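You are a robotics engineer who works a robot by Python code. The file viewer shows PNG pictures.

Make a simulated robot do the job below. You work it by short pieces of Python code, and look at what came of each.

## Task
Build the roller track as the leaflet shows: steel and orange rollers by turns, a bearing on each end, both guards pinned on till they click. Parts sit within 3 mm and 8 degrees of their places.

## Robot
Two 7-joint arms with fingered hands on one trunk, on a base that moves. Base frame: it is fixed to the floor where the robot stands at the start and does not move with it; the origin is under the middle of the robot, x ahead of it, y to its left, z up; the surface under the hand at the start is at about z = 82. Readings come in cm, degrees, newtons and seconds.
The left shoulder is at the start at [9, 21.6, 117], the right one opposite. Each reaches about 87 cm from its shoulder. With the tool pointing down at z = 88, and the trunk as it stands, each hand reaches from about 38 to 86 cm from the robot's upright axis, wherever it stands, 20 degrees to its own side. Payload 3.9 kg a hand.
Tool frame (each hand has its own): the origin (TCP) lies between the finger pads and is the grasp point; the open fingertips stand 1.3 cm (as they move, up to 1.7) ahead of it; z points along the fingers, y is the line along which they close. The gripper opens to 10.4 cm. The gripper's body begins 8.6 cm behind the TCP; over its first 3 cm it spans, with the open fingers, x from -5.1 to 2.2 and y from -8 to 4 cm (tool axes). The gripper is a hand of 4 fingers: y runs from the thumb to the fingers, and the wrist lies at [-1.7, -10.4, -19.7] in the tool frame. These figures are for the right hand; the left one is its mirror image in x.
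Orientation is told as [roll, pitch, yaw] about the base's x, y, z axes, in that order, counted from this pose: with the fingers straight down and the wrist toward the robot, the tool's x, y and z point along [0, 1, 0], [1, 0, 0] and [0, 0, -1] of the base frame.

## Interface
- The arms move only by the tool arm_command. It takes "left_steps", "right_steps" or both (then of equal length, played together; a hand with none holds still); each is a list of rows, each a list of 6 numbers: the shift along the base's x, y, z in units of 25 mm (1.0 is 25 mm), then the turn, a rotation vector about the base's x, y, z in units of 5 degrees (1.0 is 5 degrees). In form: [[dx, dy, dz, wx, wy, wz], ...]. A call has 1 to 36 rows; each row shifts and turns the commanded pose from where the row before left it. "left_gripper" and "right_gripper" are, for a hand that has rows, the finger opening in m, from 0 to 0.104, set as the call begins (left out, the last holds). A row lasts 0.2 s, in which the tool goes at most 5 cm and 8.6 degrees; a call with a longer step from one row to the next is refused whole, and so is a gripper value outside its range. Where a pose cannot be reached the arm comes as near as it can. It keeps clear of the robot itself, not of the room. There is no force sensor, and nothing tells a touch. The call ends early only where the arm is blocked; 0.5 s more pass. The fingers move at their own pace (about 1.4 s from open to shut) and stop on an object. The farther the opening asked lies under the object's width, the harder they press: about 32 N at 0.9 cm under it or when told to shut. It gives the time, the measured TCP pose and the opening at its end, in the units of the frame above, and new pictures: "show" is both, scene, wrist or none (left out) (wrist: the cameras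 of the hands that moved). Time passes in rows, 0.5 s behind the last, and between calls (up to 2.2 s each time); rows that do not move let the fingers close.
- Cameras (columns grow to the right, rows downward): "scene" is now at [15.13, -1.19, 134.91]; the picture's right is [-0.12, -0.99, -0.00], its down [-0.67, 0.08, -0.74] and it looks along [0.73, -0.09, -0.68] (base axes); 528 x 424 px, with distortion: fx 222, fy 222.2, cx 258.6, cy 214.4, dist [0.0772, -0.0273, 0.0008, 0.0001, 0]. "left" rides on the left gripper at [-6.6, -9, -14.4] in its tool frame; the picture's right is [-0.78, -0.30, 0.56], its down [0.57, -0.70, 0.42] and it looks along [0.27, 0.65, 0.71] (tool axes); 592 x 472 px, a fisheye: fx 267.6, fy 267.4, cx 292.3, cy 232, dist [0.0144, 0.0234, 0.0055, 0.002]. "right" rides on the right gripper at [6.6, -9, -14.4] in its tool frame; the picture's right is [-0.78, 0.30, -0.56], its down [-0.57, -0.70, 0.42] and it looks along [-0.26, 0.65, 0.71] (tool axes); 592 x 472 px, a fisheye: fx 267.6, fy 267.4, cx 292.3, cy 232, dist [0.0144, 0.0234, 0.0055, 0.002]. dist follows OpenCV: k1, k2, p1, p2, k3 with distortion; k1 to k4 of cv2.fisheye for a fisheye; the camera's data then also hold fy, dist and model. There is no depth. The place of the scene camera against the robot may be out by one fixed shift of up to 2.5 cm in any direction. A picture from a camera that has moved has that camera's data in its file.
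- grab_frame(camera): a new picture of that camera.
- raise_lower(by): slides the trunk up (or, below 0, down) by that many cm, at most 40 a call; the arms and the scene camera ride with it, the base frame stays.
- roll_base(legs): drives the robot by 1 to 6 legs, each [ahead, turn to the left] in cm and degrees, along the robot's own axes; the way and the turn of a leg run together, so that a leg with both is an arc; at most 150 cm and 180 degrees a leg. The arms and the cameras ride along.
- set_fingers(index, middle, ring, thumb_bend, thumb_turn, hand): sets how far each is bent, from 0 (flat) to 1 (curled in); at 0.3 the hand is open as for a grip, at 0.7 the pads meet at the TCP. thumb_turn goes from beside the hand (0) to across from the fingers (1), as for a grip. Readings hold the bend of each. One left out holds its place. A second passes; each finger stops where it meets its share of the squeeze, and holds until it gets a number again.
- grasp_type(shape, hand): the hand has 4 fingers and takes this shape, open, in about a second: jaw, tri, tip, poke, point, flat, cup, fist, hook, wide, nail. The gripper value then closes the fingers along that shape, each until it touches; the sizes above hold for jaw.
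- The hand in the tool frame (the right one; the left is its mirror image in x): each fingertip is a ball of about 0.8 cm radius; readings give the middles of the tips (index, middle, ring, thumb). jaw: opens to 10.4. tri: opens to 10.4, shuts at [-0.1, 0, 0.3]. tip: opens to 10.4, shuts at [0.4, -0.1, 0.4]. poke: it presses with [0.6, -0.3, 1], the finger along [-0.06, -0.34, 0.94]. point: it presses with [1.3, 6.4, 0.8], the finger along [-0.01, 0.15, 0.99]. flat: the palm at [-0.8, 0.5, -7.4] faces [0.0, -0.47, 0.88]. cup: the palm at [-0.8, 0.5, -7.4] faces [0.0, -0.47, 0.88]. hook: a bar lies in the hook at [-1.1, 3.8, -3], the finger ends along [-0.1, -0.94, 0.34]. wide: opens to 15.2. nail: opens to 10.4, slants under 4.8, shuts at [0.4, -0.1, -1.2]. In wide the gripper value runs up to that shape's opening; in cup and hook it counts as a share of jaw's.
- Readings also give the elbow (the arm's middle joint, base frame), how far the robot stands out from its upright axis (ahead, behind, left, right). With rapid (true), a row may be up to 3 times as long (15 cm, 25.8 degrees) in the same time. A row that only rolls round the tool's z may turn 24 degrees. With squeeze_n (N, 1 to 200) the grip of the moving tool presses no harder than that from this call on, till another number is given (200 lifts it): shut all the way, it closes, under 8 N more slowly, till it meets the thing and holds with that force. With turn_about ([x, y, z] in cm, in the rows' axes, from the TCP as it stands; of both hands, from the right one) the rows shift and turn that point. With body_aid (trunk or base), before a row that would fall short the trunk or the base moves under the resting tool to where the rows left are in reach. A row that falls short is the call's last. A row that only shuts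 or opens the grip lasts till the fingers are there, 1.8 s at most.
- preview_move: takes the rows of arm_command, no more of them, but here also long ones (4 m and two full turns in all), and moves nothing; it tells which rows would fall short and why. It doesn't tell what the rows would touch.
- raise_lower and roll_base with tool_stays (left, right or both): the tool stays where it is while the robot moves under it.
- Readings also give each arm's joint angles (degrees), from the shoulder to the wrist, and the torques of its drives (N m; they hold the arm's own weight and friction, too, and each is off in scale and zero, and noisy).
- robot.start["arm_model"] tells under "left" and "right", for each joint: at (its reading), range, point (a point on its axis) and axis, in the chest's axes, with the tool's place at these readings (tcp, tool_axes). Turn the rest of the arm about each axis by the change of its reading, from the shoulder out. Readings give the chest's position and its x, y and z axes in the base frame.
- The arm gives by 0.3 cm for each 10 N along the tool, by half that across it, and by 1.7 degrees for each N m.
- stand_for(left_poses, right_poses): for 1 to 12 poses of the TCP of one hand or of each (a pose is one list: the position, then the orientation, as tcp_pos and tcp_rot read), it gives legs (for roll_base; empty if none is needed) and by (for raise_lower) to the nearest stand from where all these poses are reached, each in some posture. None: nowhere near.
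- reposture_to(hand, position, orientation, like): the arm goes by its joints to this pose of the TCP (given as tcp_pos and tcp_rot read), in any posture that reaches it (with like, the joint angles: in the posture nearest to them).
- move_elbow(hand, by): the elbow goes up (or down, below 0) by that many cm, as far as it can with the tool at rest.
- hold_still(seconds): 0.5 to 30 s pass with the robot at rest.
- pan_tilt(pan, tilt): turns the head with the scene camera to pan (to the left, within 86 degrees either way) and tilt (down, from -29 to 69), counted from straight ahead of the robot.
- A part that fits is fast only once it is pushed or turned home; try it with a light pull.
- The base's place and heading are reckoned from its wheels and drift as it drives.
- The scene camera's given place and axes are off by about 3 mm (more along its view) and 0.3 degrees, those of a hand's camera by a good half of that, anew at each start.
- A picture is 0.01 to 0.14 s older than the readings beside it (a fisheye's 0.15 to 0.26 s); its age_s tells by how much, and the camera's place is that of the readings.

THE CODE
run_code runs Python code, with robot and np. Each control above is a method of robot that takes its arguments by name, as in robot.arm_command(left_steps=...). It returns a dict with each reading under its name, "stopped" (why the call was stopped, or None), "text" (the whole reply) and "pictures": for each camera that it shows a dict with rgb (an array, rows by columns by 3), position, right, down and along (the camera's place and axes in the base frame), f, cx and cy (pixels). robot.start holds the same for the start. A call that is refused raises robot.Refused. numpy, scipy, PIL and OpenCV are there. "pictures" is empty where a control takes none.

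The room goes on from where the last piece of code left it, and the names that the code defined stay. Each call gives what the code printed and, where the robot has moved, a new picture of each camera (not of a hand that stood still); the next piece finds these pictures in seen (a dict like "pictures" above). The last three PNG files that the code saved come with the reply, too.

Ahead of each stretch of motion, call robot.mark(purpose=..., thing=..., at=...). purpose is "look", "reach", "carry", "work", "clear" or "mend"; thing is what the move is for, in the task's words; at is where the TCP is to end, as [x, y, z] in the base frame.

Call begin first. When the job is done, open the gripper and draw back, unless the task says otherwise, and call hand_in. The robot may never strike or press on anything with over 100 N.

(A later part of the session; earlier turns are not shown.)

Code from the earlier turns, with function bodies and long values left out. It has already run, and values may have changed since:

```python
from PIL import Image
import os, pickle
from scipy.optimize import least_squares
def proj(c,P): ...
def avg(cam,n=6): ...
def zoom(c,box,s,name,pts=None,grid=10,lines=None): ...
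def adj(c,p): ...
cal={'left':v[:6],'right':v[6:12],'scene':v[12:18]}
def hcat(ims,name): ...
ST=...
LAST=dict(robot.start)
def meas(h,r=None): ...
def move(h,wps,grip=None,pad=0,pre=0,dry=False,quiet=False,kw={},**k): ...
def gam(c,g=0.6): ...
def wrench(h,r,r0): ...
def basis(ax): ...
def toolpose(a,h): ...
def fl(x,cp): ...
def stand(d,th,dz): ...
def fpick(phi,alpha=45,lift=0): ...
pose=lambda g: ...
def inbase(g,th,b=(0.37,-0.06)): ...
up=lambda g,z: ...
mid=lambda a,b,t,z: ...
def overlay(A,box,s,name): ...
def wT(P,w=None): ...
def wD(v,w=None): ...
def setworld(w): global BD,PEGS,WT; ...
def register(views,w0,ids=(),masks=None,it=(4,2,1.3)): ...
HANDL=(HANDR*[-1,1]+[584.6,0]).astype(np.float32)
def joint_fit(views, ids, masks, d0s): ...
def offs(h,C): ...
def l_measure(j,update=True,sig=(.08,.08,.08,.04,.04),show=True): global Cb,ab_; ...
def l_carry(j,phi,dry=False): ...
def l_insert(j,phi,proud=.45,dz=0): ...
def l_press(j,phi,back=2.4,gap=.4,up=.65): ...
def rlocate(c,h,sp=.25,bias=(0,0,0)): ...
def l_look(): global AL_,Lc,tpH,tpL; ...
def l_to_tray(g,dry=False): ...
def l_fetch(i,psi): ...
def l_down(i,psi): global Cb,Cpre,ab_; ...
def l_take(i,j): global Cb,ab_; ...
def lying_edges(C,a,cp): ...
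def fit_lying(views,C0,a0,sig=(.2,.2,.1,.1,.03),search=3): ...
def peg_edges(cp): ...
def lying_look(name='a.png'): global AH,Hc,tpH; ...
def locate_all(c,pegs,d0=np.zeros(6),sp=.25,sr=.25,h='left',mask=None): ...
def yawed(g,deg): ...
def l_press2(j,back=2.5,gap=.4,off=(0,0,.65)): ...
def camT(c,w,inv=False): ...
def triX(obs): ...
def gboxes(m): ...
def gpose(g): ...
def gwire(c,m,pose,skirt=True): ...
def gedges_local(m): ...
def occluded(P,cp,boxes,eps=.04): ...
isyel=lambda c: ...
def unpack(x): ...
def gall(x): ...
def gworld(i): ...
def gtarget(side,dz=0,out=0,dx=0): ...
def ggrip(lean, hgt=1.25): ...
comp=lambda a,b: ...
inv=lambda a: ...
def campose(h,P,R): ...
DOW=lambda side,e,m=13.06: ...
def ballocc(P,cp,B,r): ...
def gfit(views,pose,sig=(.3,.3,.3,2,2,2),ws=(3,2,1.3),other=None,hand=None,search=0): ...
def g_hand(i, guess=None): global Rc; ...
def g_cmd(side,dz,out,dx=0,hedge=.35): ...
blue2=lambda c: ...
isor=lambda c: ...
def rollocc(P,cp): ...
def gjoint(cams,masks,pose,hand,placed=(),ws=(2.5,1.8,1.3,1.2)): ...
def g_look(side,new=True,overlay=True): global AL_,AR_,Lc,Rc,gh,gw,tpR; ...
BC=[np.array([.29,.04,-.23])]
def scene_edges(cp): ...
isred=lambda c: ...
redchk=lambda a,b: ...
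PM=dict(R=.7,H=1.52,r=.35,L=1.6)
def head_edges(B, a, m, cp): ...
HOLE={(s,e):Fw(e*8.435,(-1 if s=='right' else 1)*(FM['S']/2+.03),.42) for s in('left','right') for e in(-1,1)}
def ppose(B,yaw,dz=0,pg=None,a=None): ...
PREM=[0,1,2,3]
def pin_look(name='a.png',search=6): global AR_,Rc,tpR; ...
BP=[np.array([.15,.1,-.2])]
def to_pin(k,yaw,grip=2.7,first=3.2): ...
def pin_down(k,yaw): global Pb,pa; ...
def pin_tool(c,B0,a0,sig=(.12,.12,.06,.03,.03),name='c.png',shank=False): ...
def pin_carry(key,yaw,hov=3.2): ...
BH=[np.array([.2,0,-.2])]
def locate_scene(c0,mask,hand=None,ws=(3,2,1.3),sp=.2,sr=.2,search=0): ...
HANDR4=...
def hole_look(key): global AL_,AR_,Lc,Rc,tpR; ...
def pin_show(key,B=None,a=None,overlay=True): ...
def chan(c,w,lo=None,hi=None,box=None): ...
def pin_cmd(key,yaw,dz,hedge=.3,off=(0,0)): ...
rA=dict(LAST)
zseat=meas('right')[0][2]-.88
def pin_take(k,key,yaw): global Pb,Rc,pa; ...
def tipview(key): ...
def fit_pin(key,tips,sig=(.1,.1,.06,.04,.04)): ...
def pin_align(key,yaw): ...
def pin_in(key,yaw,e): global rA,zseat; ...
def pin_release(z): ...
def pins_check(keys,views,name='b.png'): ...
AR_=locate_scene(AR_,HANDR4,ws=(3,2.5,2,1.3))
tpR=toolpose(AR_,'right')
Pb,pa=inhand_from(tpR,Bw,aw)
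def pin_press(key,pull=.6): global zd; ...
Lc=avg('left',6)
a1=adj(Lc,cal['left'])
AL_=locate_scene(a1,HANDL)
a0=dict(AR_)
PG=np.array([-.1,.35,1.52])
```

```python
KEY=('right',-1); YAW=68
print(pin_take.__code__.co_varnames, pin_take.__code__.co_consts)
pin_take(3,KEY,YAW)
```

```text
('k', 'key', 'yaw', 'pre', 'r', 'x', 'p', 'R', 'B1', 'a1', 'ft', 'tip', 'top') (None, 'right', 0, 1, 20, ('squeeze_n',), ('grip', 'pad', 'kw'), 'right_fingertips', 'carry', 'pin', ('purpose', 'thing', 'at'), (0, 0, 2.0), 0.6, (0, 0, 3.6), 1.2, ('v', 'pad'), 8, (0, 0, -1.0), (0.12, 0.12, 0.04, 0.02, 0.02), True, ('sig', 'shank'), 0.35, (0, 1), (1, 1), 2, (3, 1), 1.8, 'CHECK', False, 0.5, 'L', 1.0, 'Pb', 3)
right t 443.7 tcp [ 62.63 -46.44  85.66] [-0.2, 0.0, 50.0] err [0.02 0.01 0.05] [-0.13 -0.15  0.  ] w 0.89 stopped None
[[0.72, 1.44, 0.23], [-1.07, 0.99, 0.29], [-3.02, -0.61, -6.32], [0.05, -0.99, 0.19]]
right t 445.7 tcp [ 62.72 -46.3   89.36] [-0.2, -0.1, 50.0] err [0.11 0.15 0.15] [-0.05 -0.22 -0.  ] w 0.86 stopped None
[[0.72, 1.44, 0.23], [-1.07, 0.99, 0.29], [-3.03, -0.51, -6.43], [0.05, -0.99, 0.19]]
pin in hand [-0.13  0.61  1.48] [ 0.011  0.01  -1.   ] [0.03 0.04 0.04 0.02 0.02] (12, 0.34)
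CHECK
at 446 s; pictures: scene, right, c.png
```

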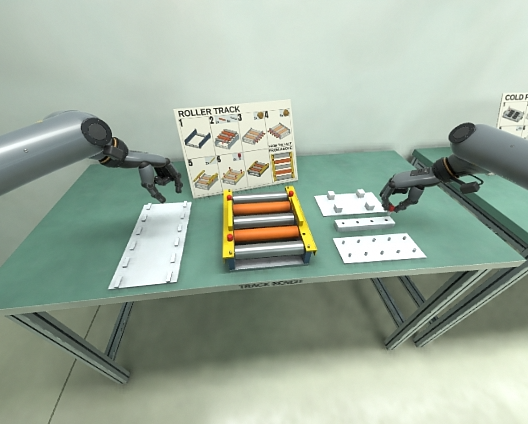

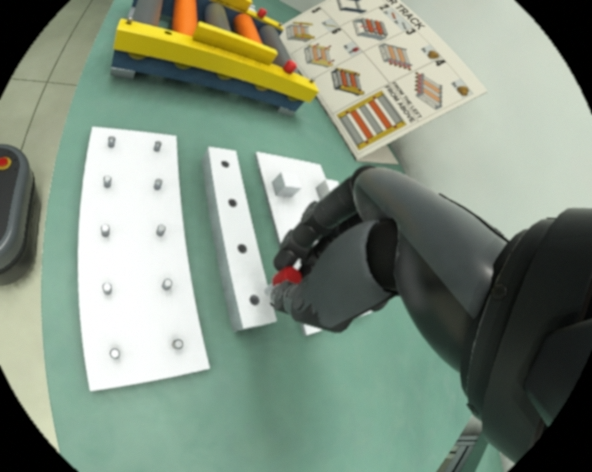

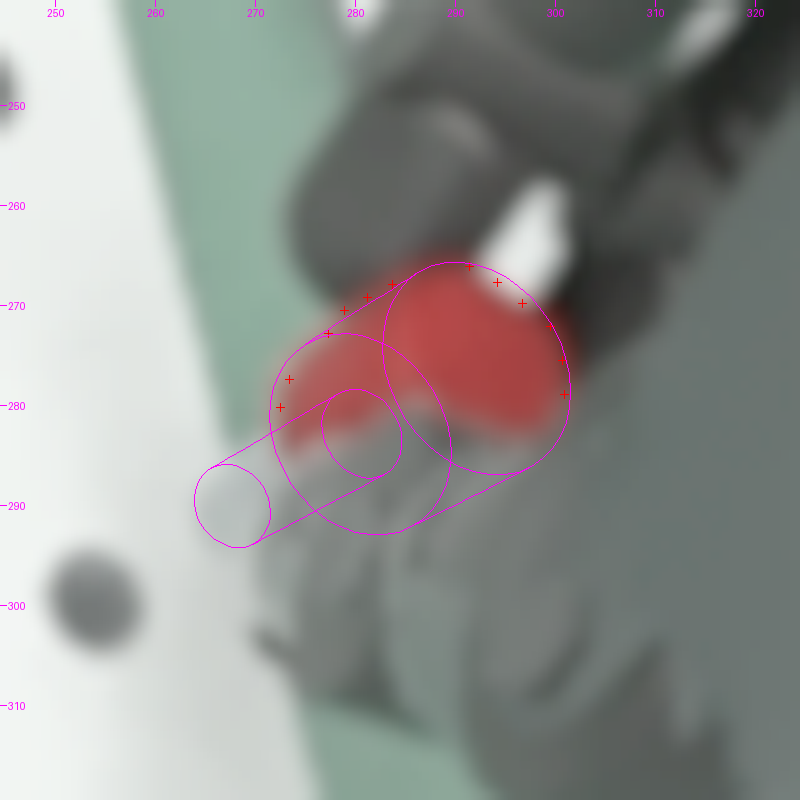

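```python
print(Pb,pa,PREM)
import dis
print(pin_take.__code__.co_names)
Rc=avg('right',10)
bR=(255,250,315,310)
zoom(gam(Rc,1.6),bR,14,'a.png',grid=5)
zoom(chan(Rc,(0,1,0),box=(258,275,285,305)),(258,275,285,305),26,'b.png',grid=5)
Lc=avg('left',8); print(LAST['right_fingertips'])
a1=adj(Lc,cal['left']); a1['position']=a1['position']+[-.05,.1,.07]
cx,cy=proj(a1,meas('right')[0])[0].astype(int); print(cx,cy); zoom(gam(Lc,1.),(cx-20,max(cy-18,0),cx+20,cy+22),20,'c.png',grid=5)
```

```text
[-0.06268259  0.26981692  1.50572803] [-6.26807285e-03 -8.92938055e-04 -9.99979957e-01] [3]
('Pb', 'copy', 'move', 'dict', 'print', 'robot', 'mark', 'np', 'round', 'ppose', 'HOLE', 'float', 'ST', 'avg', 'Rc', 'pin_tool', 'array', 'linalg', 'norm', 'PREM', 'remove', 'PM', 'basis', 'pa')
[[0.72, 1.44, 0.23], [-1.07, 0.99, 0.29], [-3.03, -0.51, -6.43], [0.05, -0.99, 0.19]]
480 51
at 446 s; pictures: a.png, b.png, c.png
```

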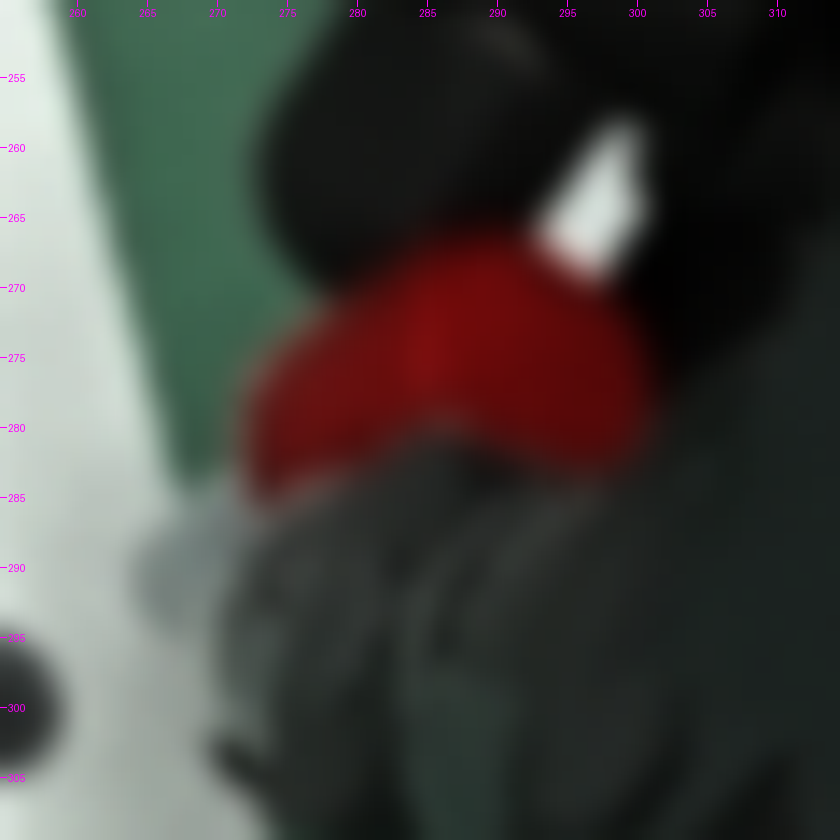

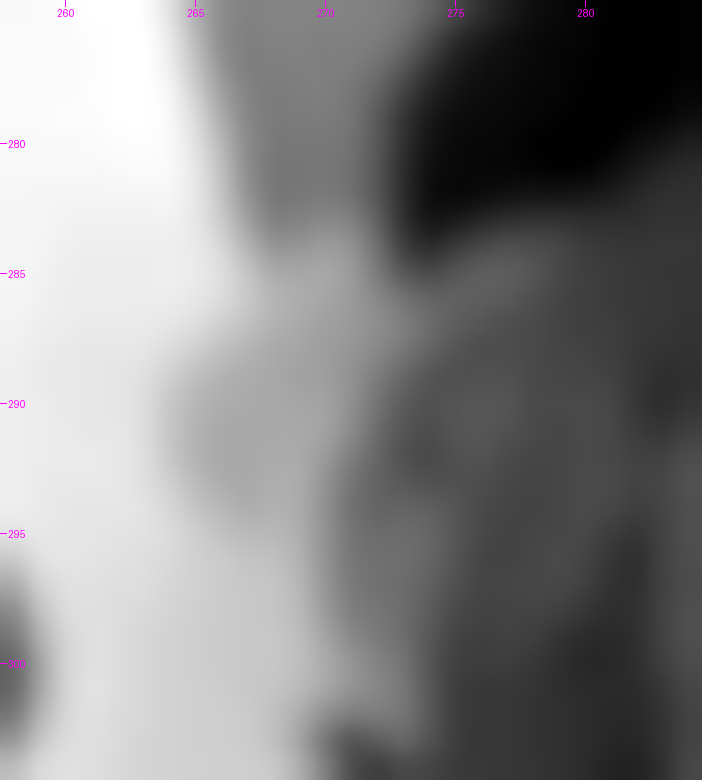

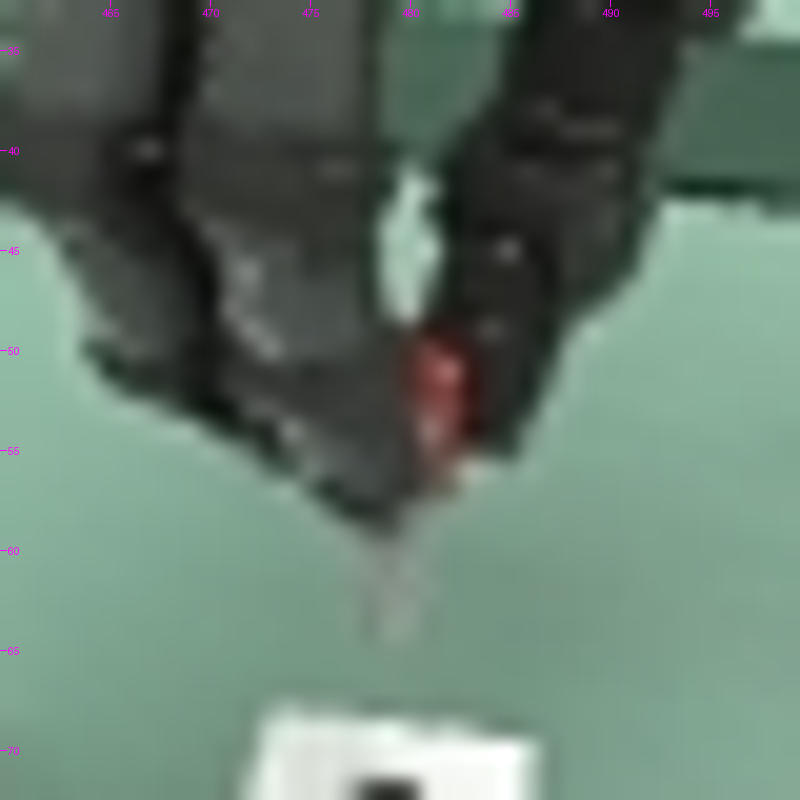

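```python
Pb=np.array([-.13,.58,1.48]); pa=basis(np.array([.011,.015,-1.])); PREM.remove(3)
print(ST['right'],BH)
pin_carry(KEY,YAW,2.8); hole_look(KEY); pin_show(KEY); tipview(KEY)
```

```text
(array([ 62.61303746, -46.45112432,  89.2089151 ]), array([[-0.76604444,  0.64278761,  0.        ],
       [ 0.64278761,  0.76604444,  0.        ],
       [ 0.        ,  0.        , -1.        ]])) [array([ 0.18, -0.05, -0.18])]
right t 449.0 tcp [ 55.34 -17.82  93.04] [0.7, -1.1, 67.7] err [0.11 0.12 0.05] [ 0.25 -0.03 -0.29] w 0.85 stopped None
[[0.72, 1.44, 0.23], [-1.07, 0.99, 0.29], [-3.03, -0.51, -6.43], [-0.1, -1.0, 0.31]] [60.8, 79.4, -61.0, 112.8, 107.8, -50.3, -27.6]
scene fit [ 0.01  0.11  0.03  0.05 -0.01 -0.  ] n 147 med 0.24
scene fit [-0.22 -0.02  0.11 -0.   -0.   -0.19] n 284 med 0.23
true-read [ 0.19 -0.17 -0.16] true-cmd [ 0.3  -0.05 -0.11]
underside - hole [0.13 0.   2.87] tip - hole [0.13 0.01 0.91] tilt [-0.2 -0.1]
at 449 s; pictures: scene, right, a.png, c.png
```

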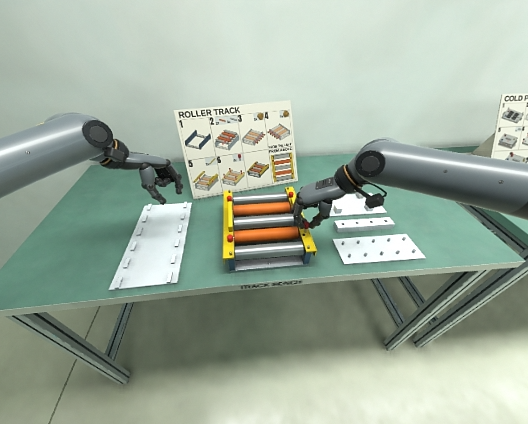

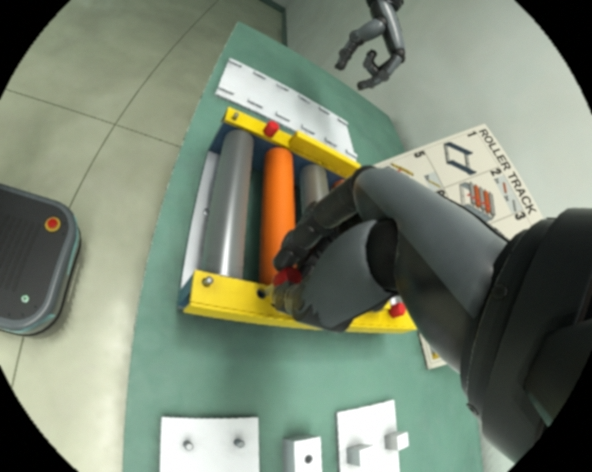

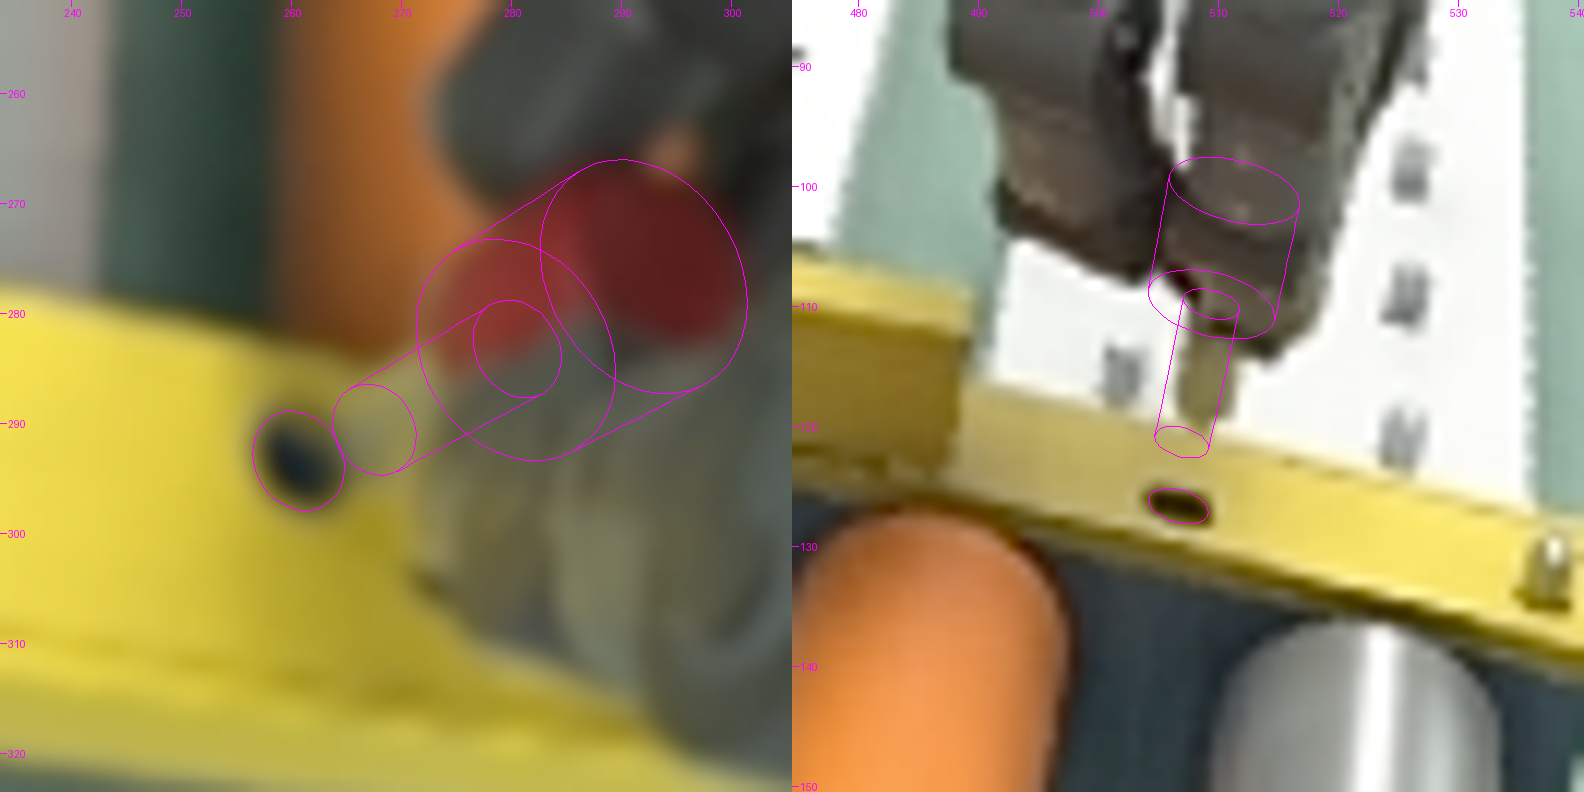

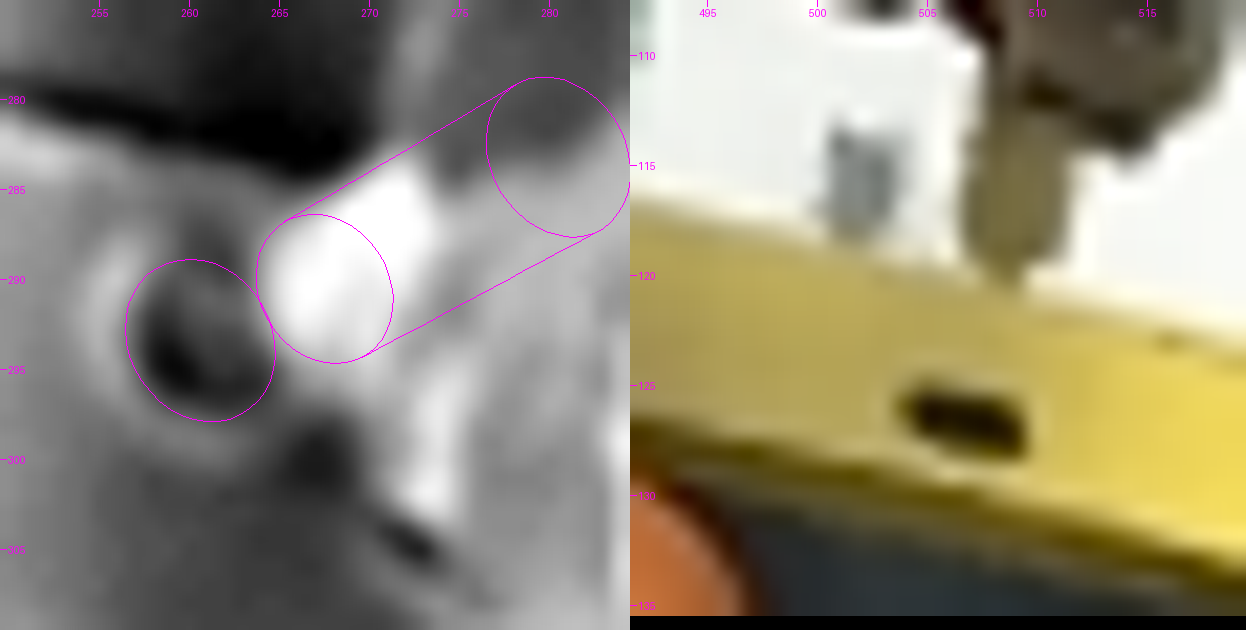

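```python
print(PM)
Lc=avg('left',14)
bL=(498,106,520,132); zoom(chan(Lc,(0,1,0),box=(503,115,513,124)),bL,30,'b.png',grid=2); ims=[Image.open('b.png').copy()]
zoom(gam(Lc,1.3),bL,30,'b.png',grid=2); ims.append(Image.open('b.png').copy()); hcat(ims,'c.png')
np.set_printoptions(linewidth=200)
print(np.arange(503,515)); 
for r_ in range(111,130): print(r_,Lc['rgb'][r_,503:515,1].round().astype(int))
print(proj(AL_,HOLE[KEY]),[proj(AL_,HOLE[KEY]+d)[0].round(2) for d in([.2,0,0],[0,.2,0],[0,0,.2],[0,0,1])])
B_,a_,L_=fit_pin(KEY,[np.array([267.8,290.6]),np.array([508.4,119.6])]); pin_show(KEY,B_,a_); print(tpR[1].T@(B_-tpR[0]),tpR[1].T@a_)
```

```text
{'R': np.float64(0.7702606333834722), 'H': np.float64(1.53270373953279), 'r': 0.34, 'L': 1.96}
[503 504 505 506 507 508 509 510 511 512 513 514]
111 [247 248 247 250 219  67  59  34  51  56  55  57]
112 [249 248 249 252 194  63  45  20  19  38  51  50]
113 [240 234 250 254 189  73  65  73  61  39  23  22]
114 [165 193 249 254 122  74  79  84  80  74  59  33]
115 [113 190 248 255 133  84  91  89 104 190 233 163]
116 [111 184 244 235  97  87  92  93 103 206 255 255]
117 [117 218 240 206  91  89  92  94 107 240 255 254]
118 [164 213 237 225  91  91  91  89 118 254 255 254]
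119 [188 218 215 244 125  89  85  92 156 255 254 253]
120 [152 162 161 176 179 120 109 221 242 255 254 254]
121 [158 155 153 154 156 152 152 195 211 229 245 254]
122 [154 154 153 154 156 160 166 167 166 175 189 205]
123 [151 154 154 154 156 154 163 172 177 185 189 190]
124 [152 156 158 158 159 159 162 170 176 179 188 199]
125 [154 130  93 112 139 154 163 173 176 179 190 200]
126 [156  72  16  19  25  37  97 178 178 180 191 199]
127 [157 113  31  24  14  11  35 174 182 186 195 200]
128 [163 166 159  96  72  56  53 164 185 188 196 201]
129 [ 89 115 146 189 175 173 190 190 191 193 200 206]
[[506.70862093 126.67285223]] [array([505.41, 126.37]), array([506.62, 127.39]), array([506.96, 125.56]), array([507.96, 121.03])]
L 1.84 [13, 0]
underside - hole [ 0.07 -0.03  2.96] tip - hole [ 0.03 -0.08  1.  ] tilt [1.4 1.6]
[-0.09312295  0.53155586  1.39139615] [-0.00274123  0.05291846 -0.99859507]
at 449 s; pictures: c.png, a.png
```

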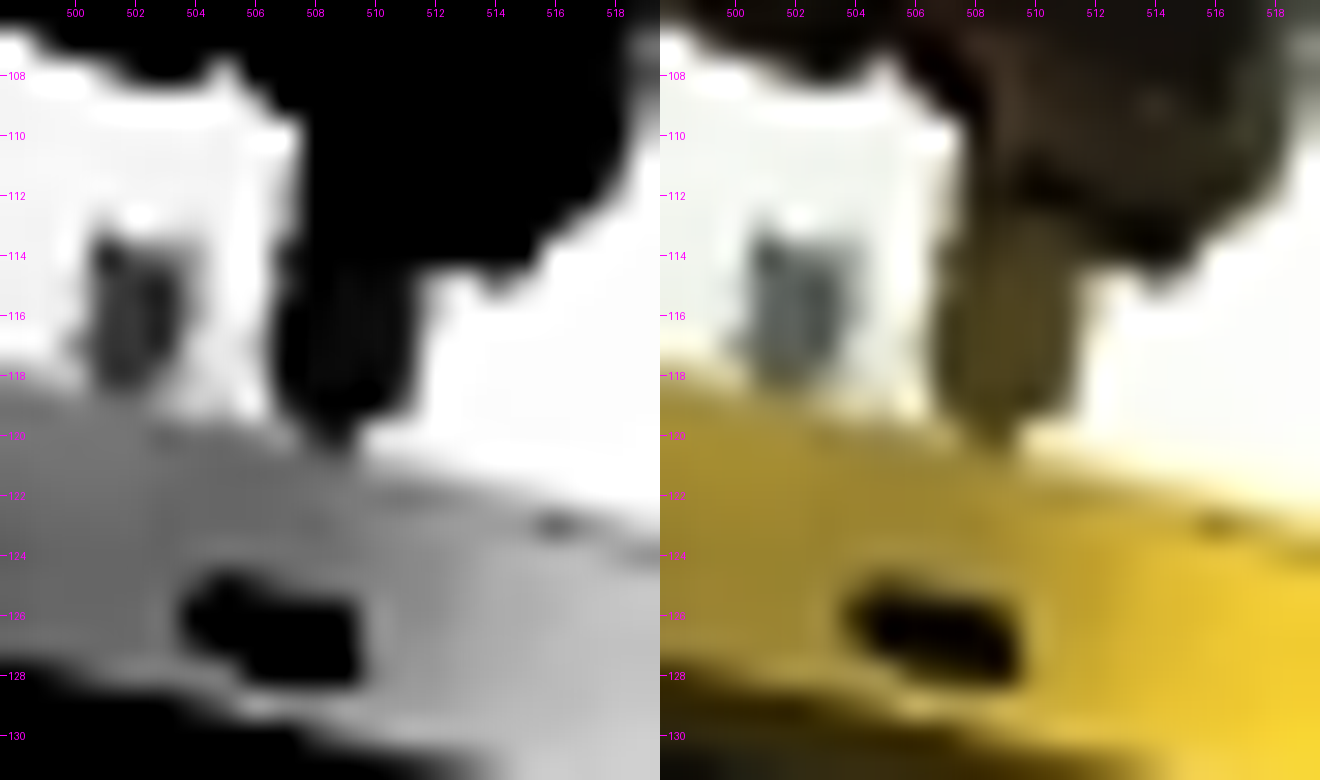

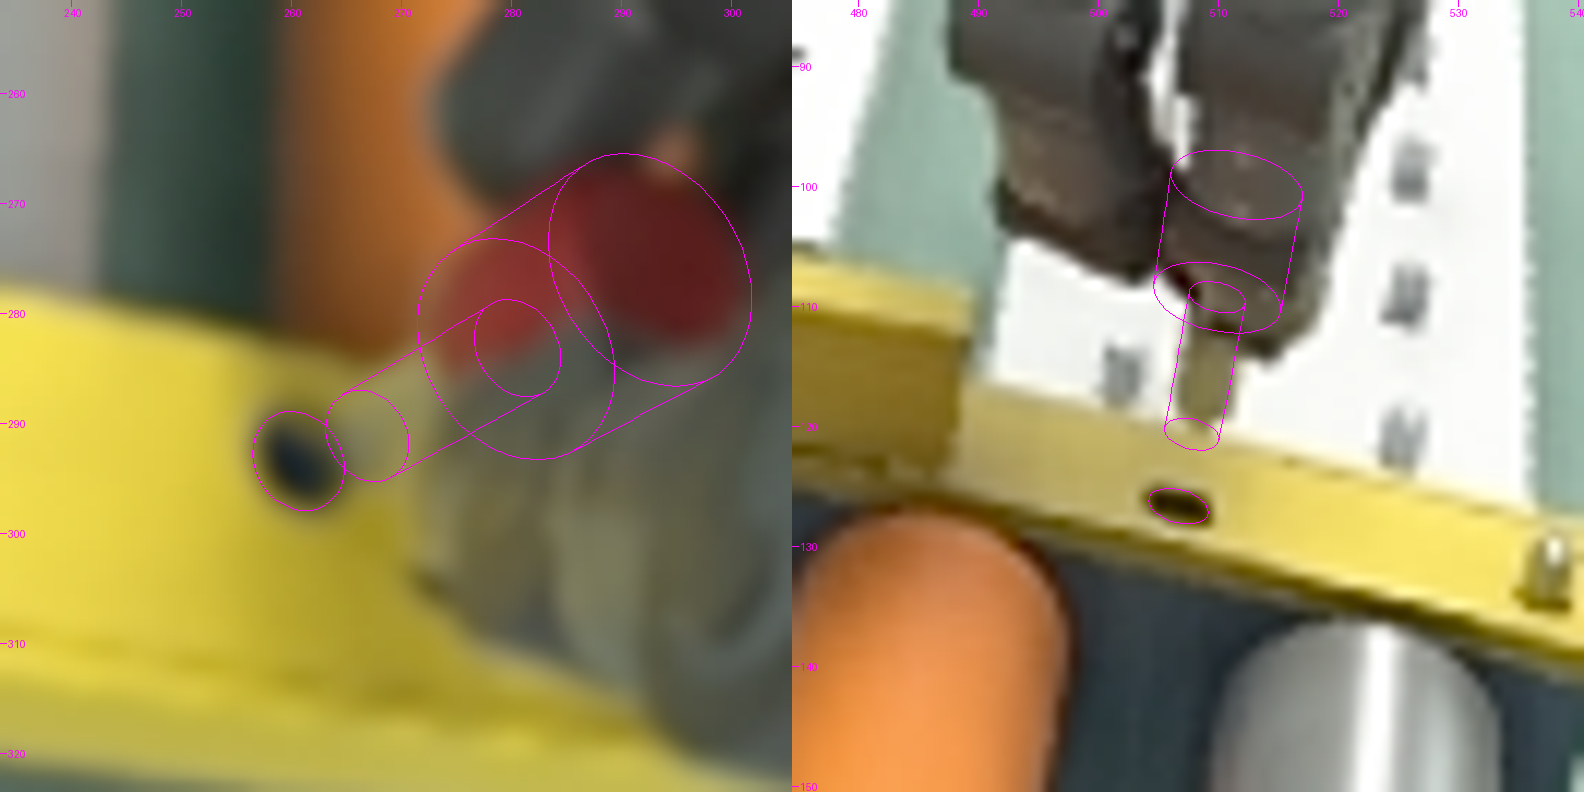

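```python
def tri2(uR,uL):
    s=least_squares(lambda X: np.r_[proj(AR_,X)[0]-uR,proj(AL_,X)[0]-uL],HOLE[KEY]+[0,0,1]); return s.x-HOLE[KEY],s.fun.round(2)
for uR,uL in (((267.9,290.4),(508.7,118.6)),((267.9,290.4),(508.6,119.4)),((260.7,293.3),(506.6,126.8)),((267.5,290.8),(508.7,118.6))):
    print(uR,uL,tri2(np.array(uR),np.array(uL)))
print([proj(AR_,HOLE[KEY]+d)[0].round(2) for d in([0,0,0],[.2,0,0],[0,.2,0],[0,0,.2],[0,0,1])])
b=(252,278,280,302); zoom(chan(Rc,(0,0,1),box=(262,284,274,297)),b,26,'b.png',grid=2); ims=[Image.open('b.png').copy()]
zoom(gam(Rc,.9),b,26,'b.png',grid=2); ims.append(Image.open('b.png').copy()); hcat(ims,'c.png'); os.remove('b.png')
```

```text
(267.9, 290.4) (508.7, 118.6) (array([-0.06183977, -0.13833861,  1.33487459]), array([0.09, 0.03, 0.14, 0.12]))
(267.9, 290.4) (508.6, 119.4) (array([-0.02693965, -0.10238965,  1.24499235]), array([-0.08, -0.02, -0.11, -0.09]))
(260.7, 293.3) (506.6, 126.8) (array([ 0.01192409,  0.01468255, -0.01719202]), array([0., 0., 0., 0.]))
(267.5, 290.8) (508.7, 118.6) (array([-0.07783424, -0.16759342,  1.30941144]), array([0.15, 0.05, 0.23, 0.18]))
[array([260.67, 293.39]), array([262.85, 293.78]), array([260.7 , 291.06]), array([261.82, 292.75]), array([266.61, 290.04])]
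at 449 s; pictures: c.png
```

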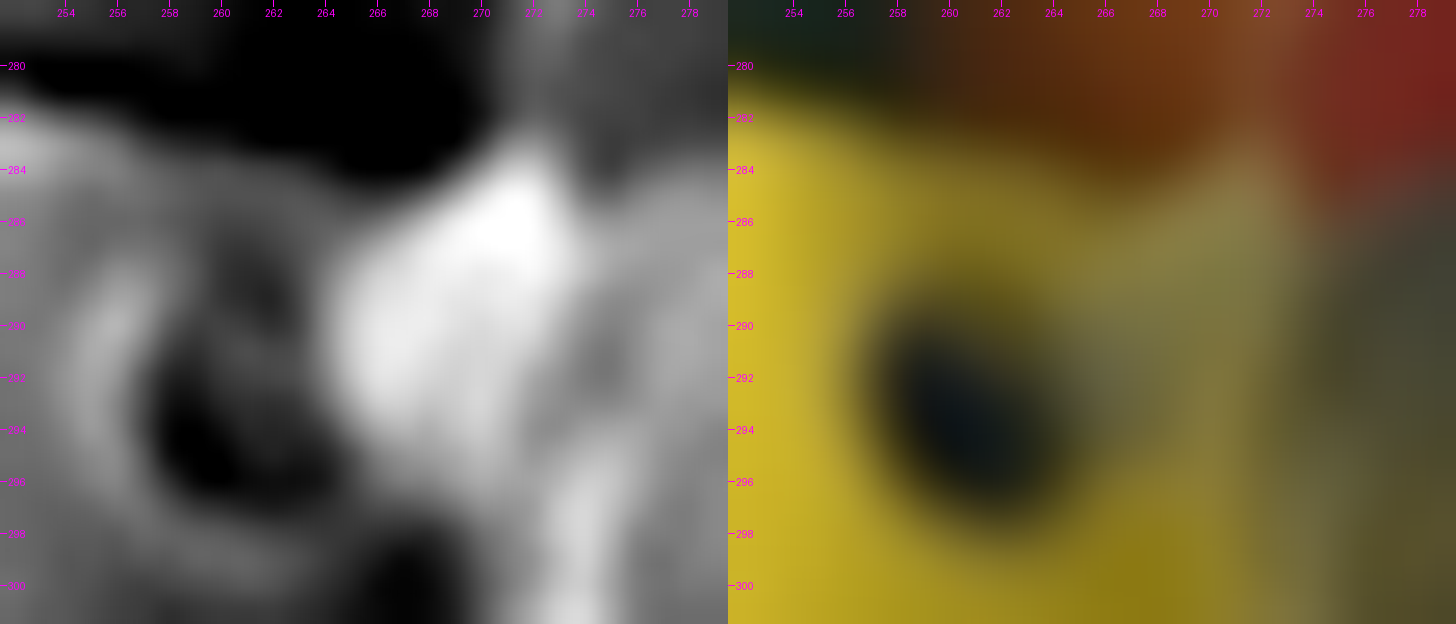

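```python
aw=basis(np.array([np.radians(1.2),np.radians(1.3),1.])); tipw=HOLE[KEY]+[-.03,-.12,.96]; Bw=tipw+aw*PM['L']
Pb=tpR[1].T@(Bw-tpR[0]); pa=tpR[1].T@aw; print(Pb,pa)
robot.mark(purpose='carry',thing='pin',at=[float(x) for x in np.round(ppose(HOLE[KEY],YAW,2.2,Pb,pa)[0],1)])
e=pin_align(KEY,YAW); print(e)
```

```text
[-0.0538125   0.46410971  1.43446462] [-0.0023224   0.04638693 -0.99892085]
right t 450.3 tcp [ 55.43 -17.8   92.36] [-0.2, -2.4, 68.1] err [0.2  0.06 0.08] [-0.18 -0.15 -0.3 ] w 0.78 stopped None
scene fit [ 0.06 -0.14 -0.16  0.19 -0.13  0.01] n 143 med 0.25
scene fit [-0.12  0.05  0.13 -0.03  0.05 -0.17] n 285 med 0.19
true-read [ 0.1  -0.17 -0.23] true-cmd [ 0.3  -0.11 -0.15]
underside - hole [ 0.03 -0.04  2.18] tip - hole [ 0.03 -0.06  0.22] tilt [0.1 0.5]
[ 0.03045779 -0.05655777  0.21918865]
at 450 s; pictures: scene, right, a.png, c.png
```

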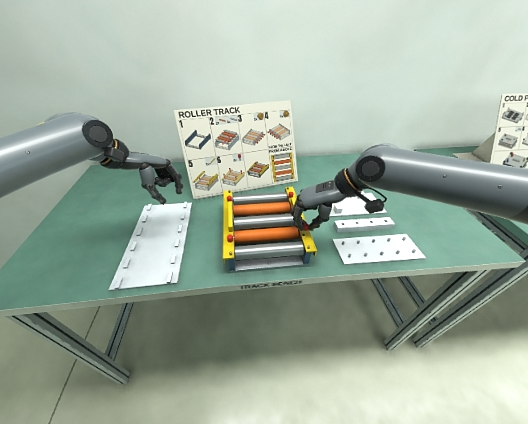

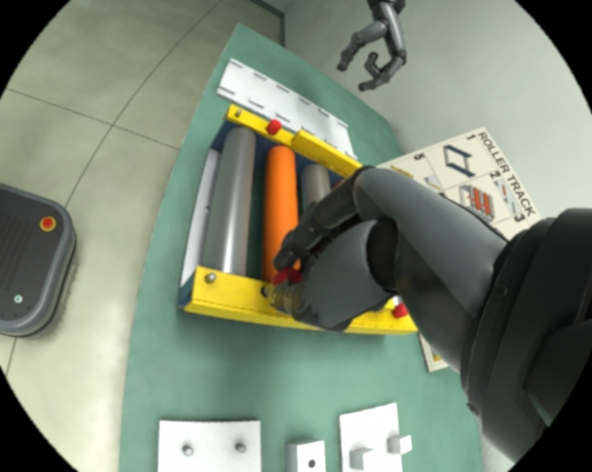

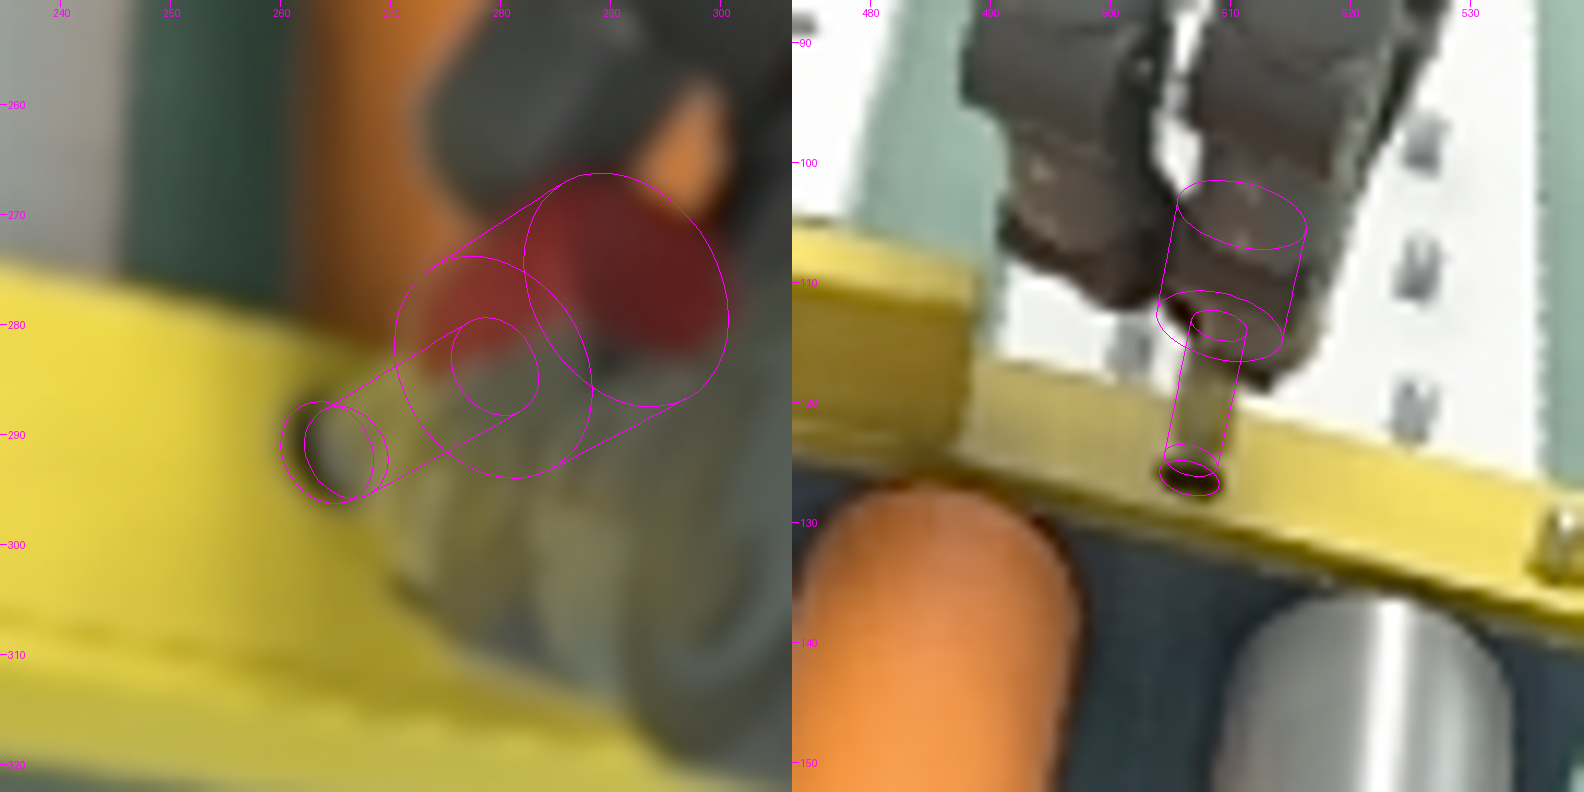

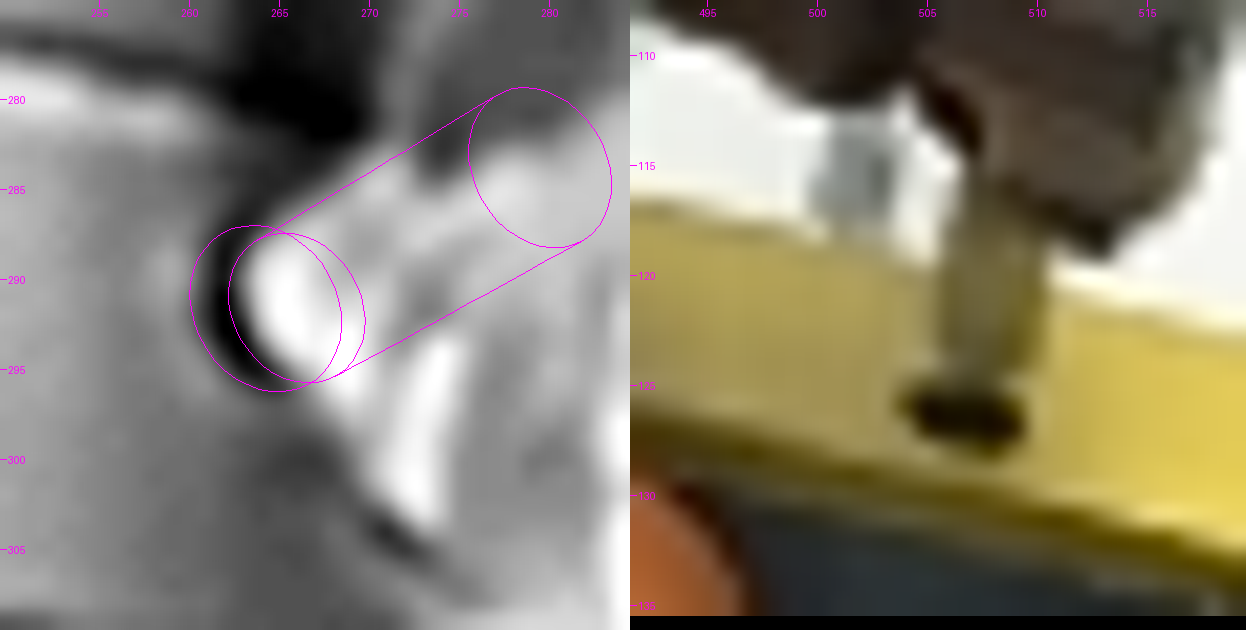

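```python
ok=pin_in(KEY,YAW,e+[-.04,0,0]); print(ok)
if ok: print(pin_press(KEY,.5))
else: hole_look(KEY); pin_show(KEY); tipview(KEY)
```

```text
right t 452.2 tcp [ 55.26 -17.76  91.09] [-0.2, -2.4, 68.1] err [0.03 0.07 0.14] [-0.18 -0.15 -0.3 ] w 0.77 stopped None
in: cmd 0.85 read 0.99 [-0.4 -1.2  4.2]
True
press: read -0.0 [-1.2 -3.4 15.6] [0.04, -0.98, 0.18]
scene fit [-0.05  0.12 -0.02  0.18  0.16 -0.11] n 127 med 0.34
scene fit [-0.07  0.08  0.05  0.08  0.09 -0.23] n 270 med 0.25
true-read [ 0.04 -0.24 -0.1 ] true-cmd [ 0.32 -0.14  0.85]
underside - hole [ 0.07 -0.03  0.05] tip - hole [ 0.07 -0.05 -1.91] tilt [-0.   0.5]
pull: read -0.02 [-0.2 -2.1 -7.2]
scene fit [-0.18 -0.    0.18  0.04  0.2  -0.1 ] n 134 med 0.23
scene fit [-0.09 -0.03  0.05 -0.07 -0.05 -0.22] n 277 med 0.21
true-read [ 0.25 -0.14 -0.03] true-cmd [ 0.31 -0.09 -0.55]
underside - hole [0.04 0.02 0.09] tip - hole [ 0.02 -0.   -1.87] tilt [0.6 0.5]
None
at 456 s; pictures: scene, right, a.png, c.png
```

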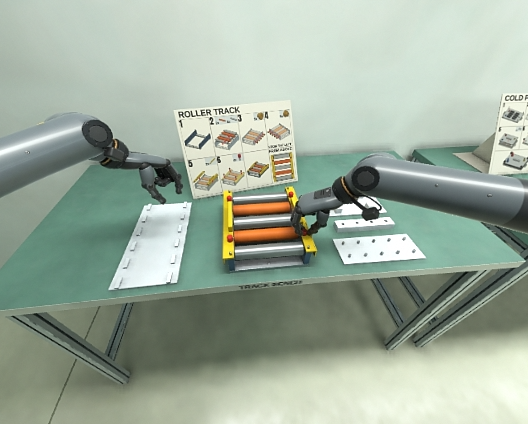

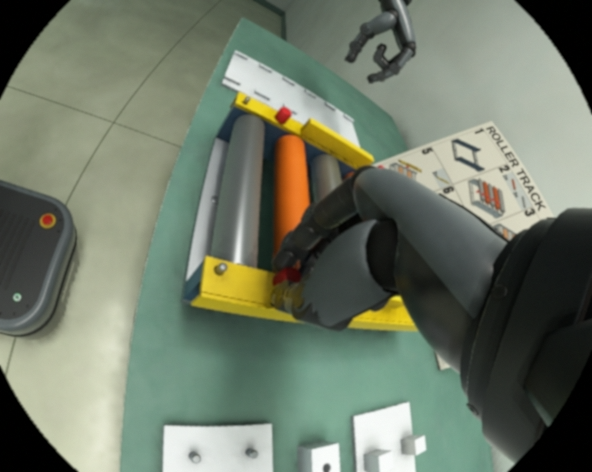

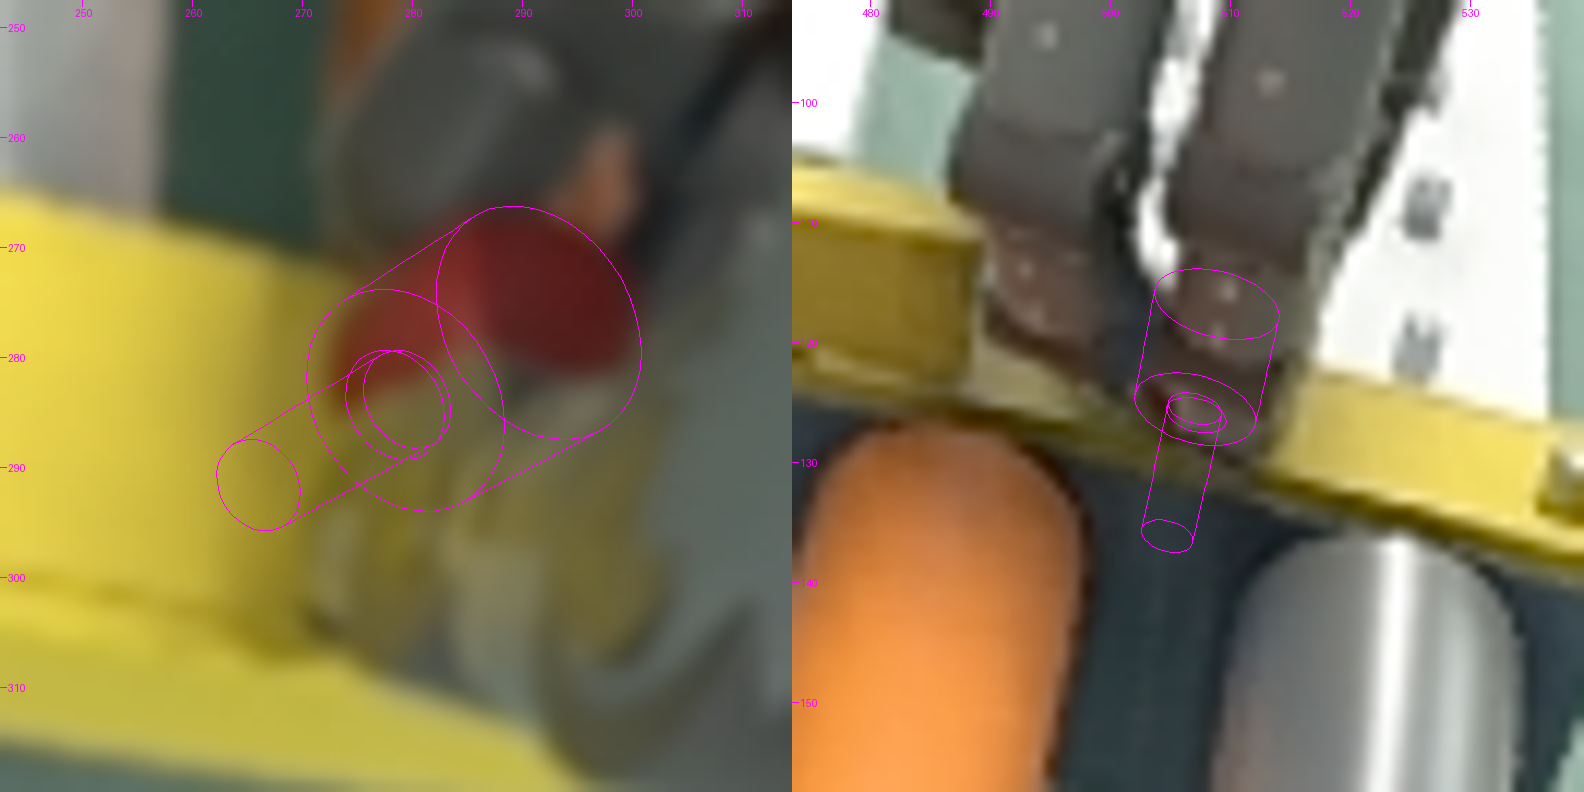

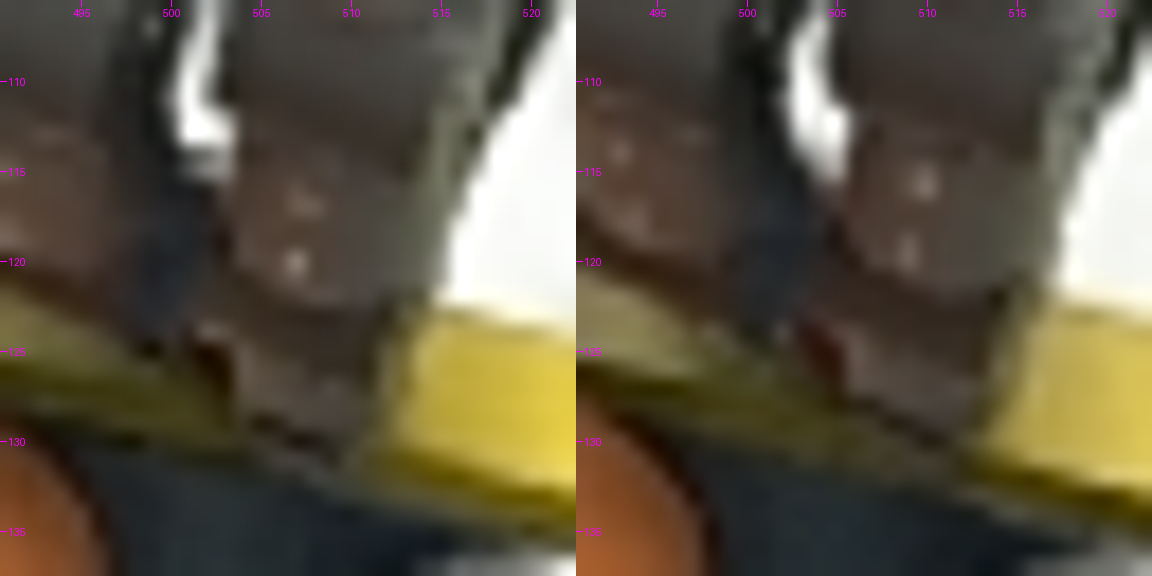

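```python
p,R=ST['right']; r=move('right',[(np.r_[p[:2],zseat-.7],R)],v=.45,pad=1,quiet=True); print(meas('right')[0][2]-zseat,wrench('right',r,rA)[0])
pin_release(zseat-.02)
p,R=ST['right']
robot.mark(purpose='clear',thing='pin',at=[float(p[0]),float(p[1]),95.])
move('right',[(p+[0,0,2.5],R,1.2),(np.r_[p[:2],95],R)],pad=2)
Lc=avg('left',10); a1=adj(Lc,cal['left']); a1['position']=a1['position']+[-.05,.1,.07]
Rc=avg('right',10); a0=adj(Rc,cal['right']); a0['position']=a0['position']+BC[0]
AR_=locate_scene(a0,HANDR4,search=4); tpR=toolpose(AR_,'right'); AL_=locate_scene(a1,HANDL,tpR)
pins_check([('left',-1),('left',1),('right',-1),('right',1)],[(AL_,None)],'a.png')
pins_check([('left',-1),('right',-1),('right',1)],[(AR_,None)],'c.png')
```

```text
0.08911053096473154 [ 0.2 -2.2  9.9]
right t 461.6 tcp [ 55.31 -17.72  94.94] [-0.2, -2.1, 68.2] err [ 0.08  0.11 -0.06] [-0.46 -0.04 -0.2 ] w 3.03 stopped None
scene fit [ 0.05  0.02 -0.03 -0.03 -0.01 -0.09] n 144 med 0.23
scene fit [-0.15  0.01 -0.03 -0.07 -0.05 -0.12] n 282 med 0.2
('left', -1) underside over guard [ 0.01  0.   -0.04] 0.05 (9, 0.17)
('left', 1) underside over guard [ 0.01  0.01 -0.03] 0.05 (10, 0.18)
('right', -1) underside over guard [ 0.01 -0.    0.16] 0.03 (19, 0.16)
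('right', 1) underside over guard [0.01 0.   0.11] 0.04 (14, 0.12)
('left', -1) underside over guard [-0.    0.    0.01] 0.04 (12, 0.21)
('right', -1) underside over guard [-0.02  0.03  0.2 ] 0.05 (16, 0.23)
('right', 1) underside over guard [-0.    0.01  0.08] 0.04 (11, 0.23)
at 462 s; pictures: scene, right, a.png, c.png
```

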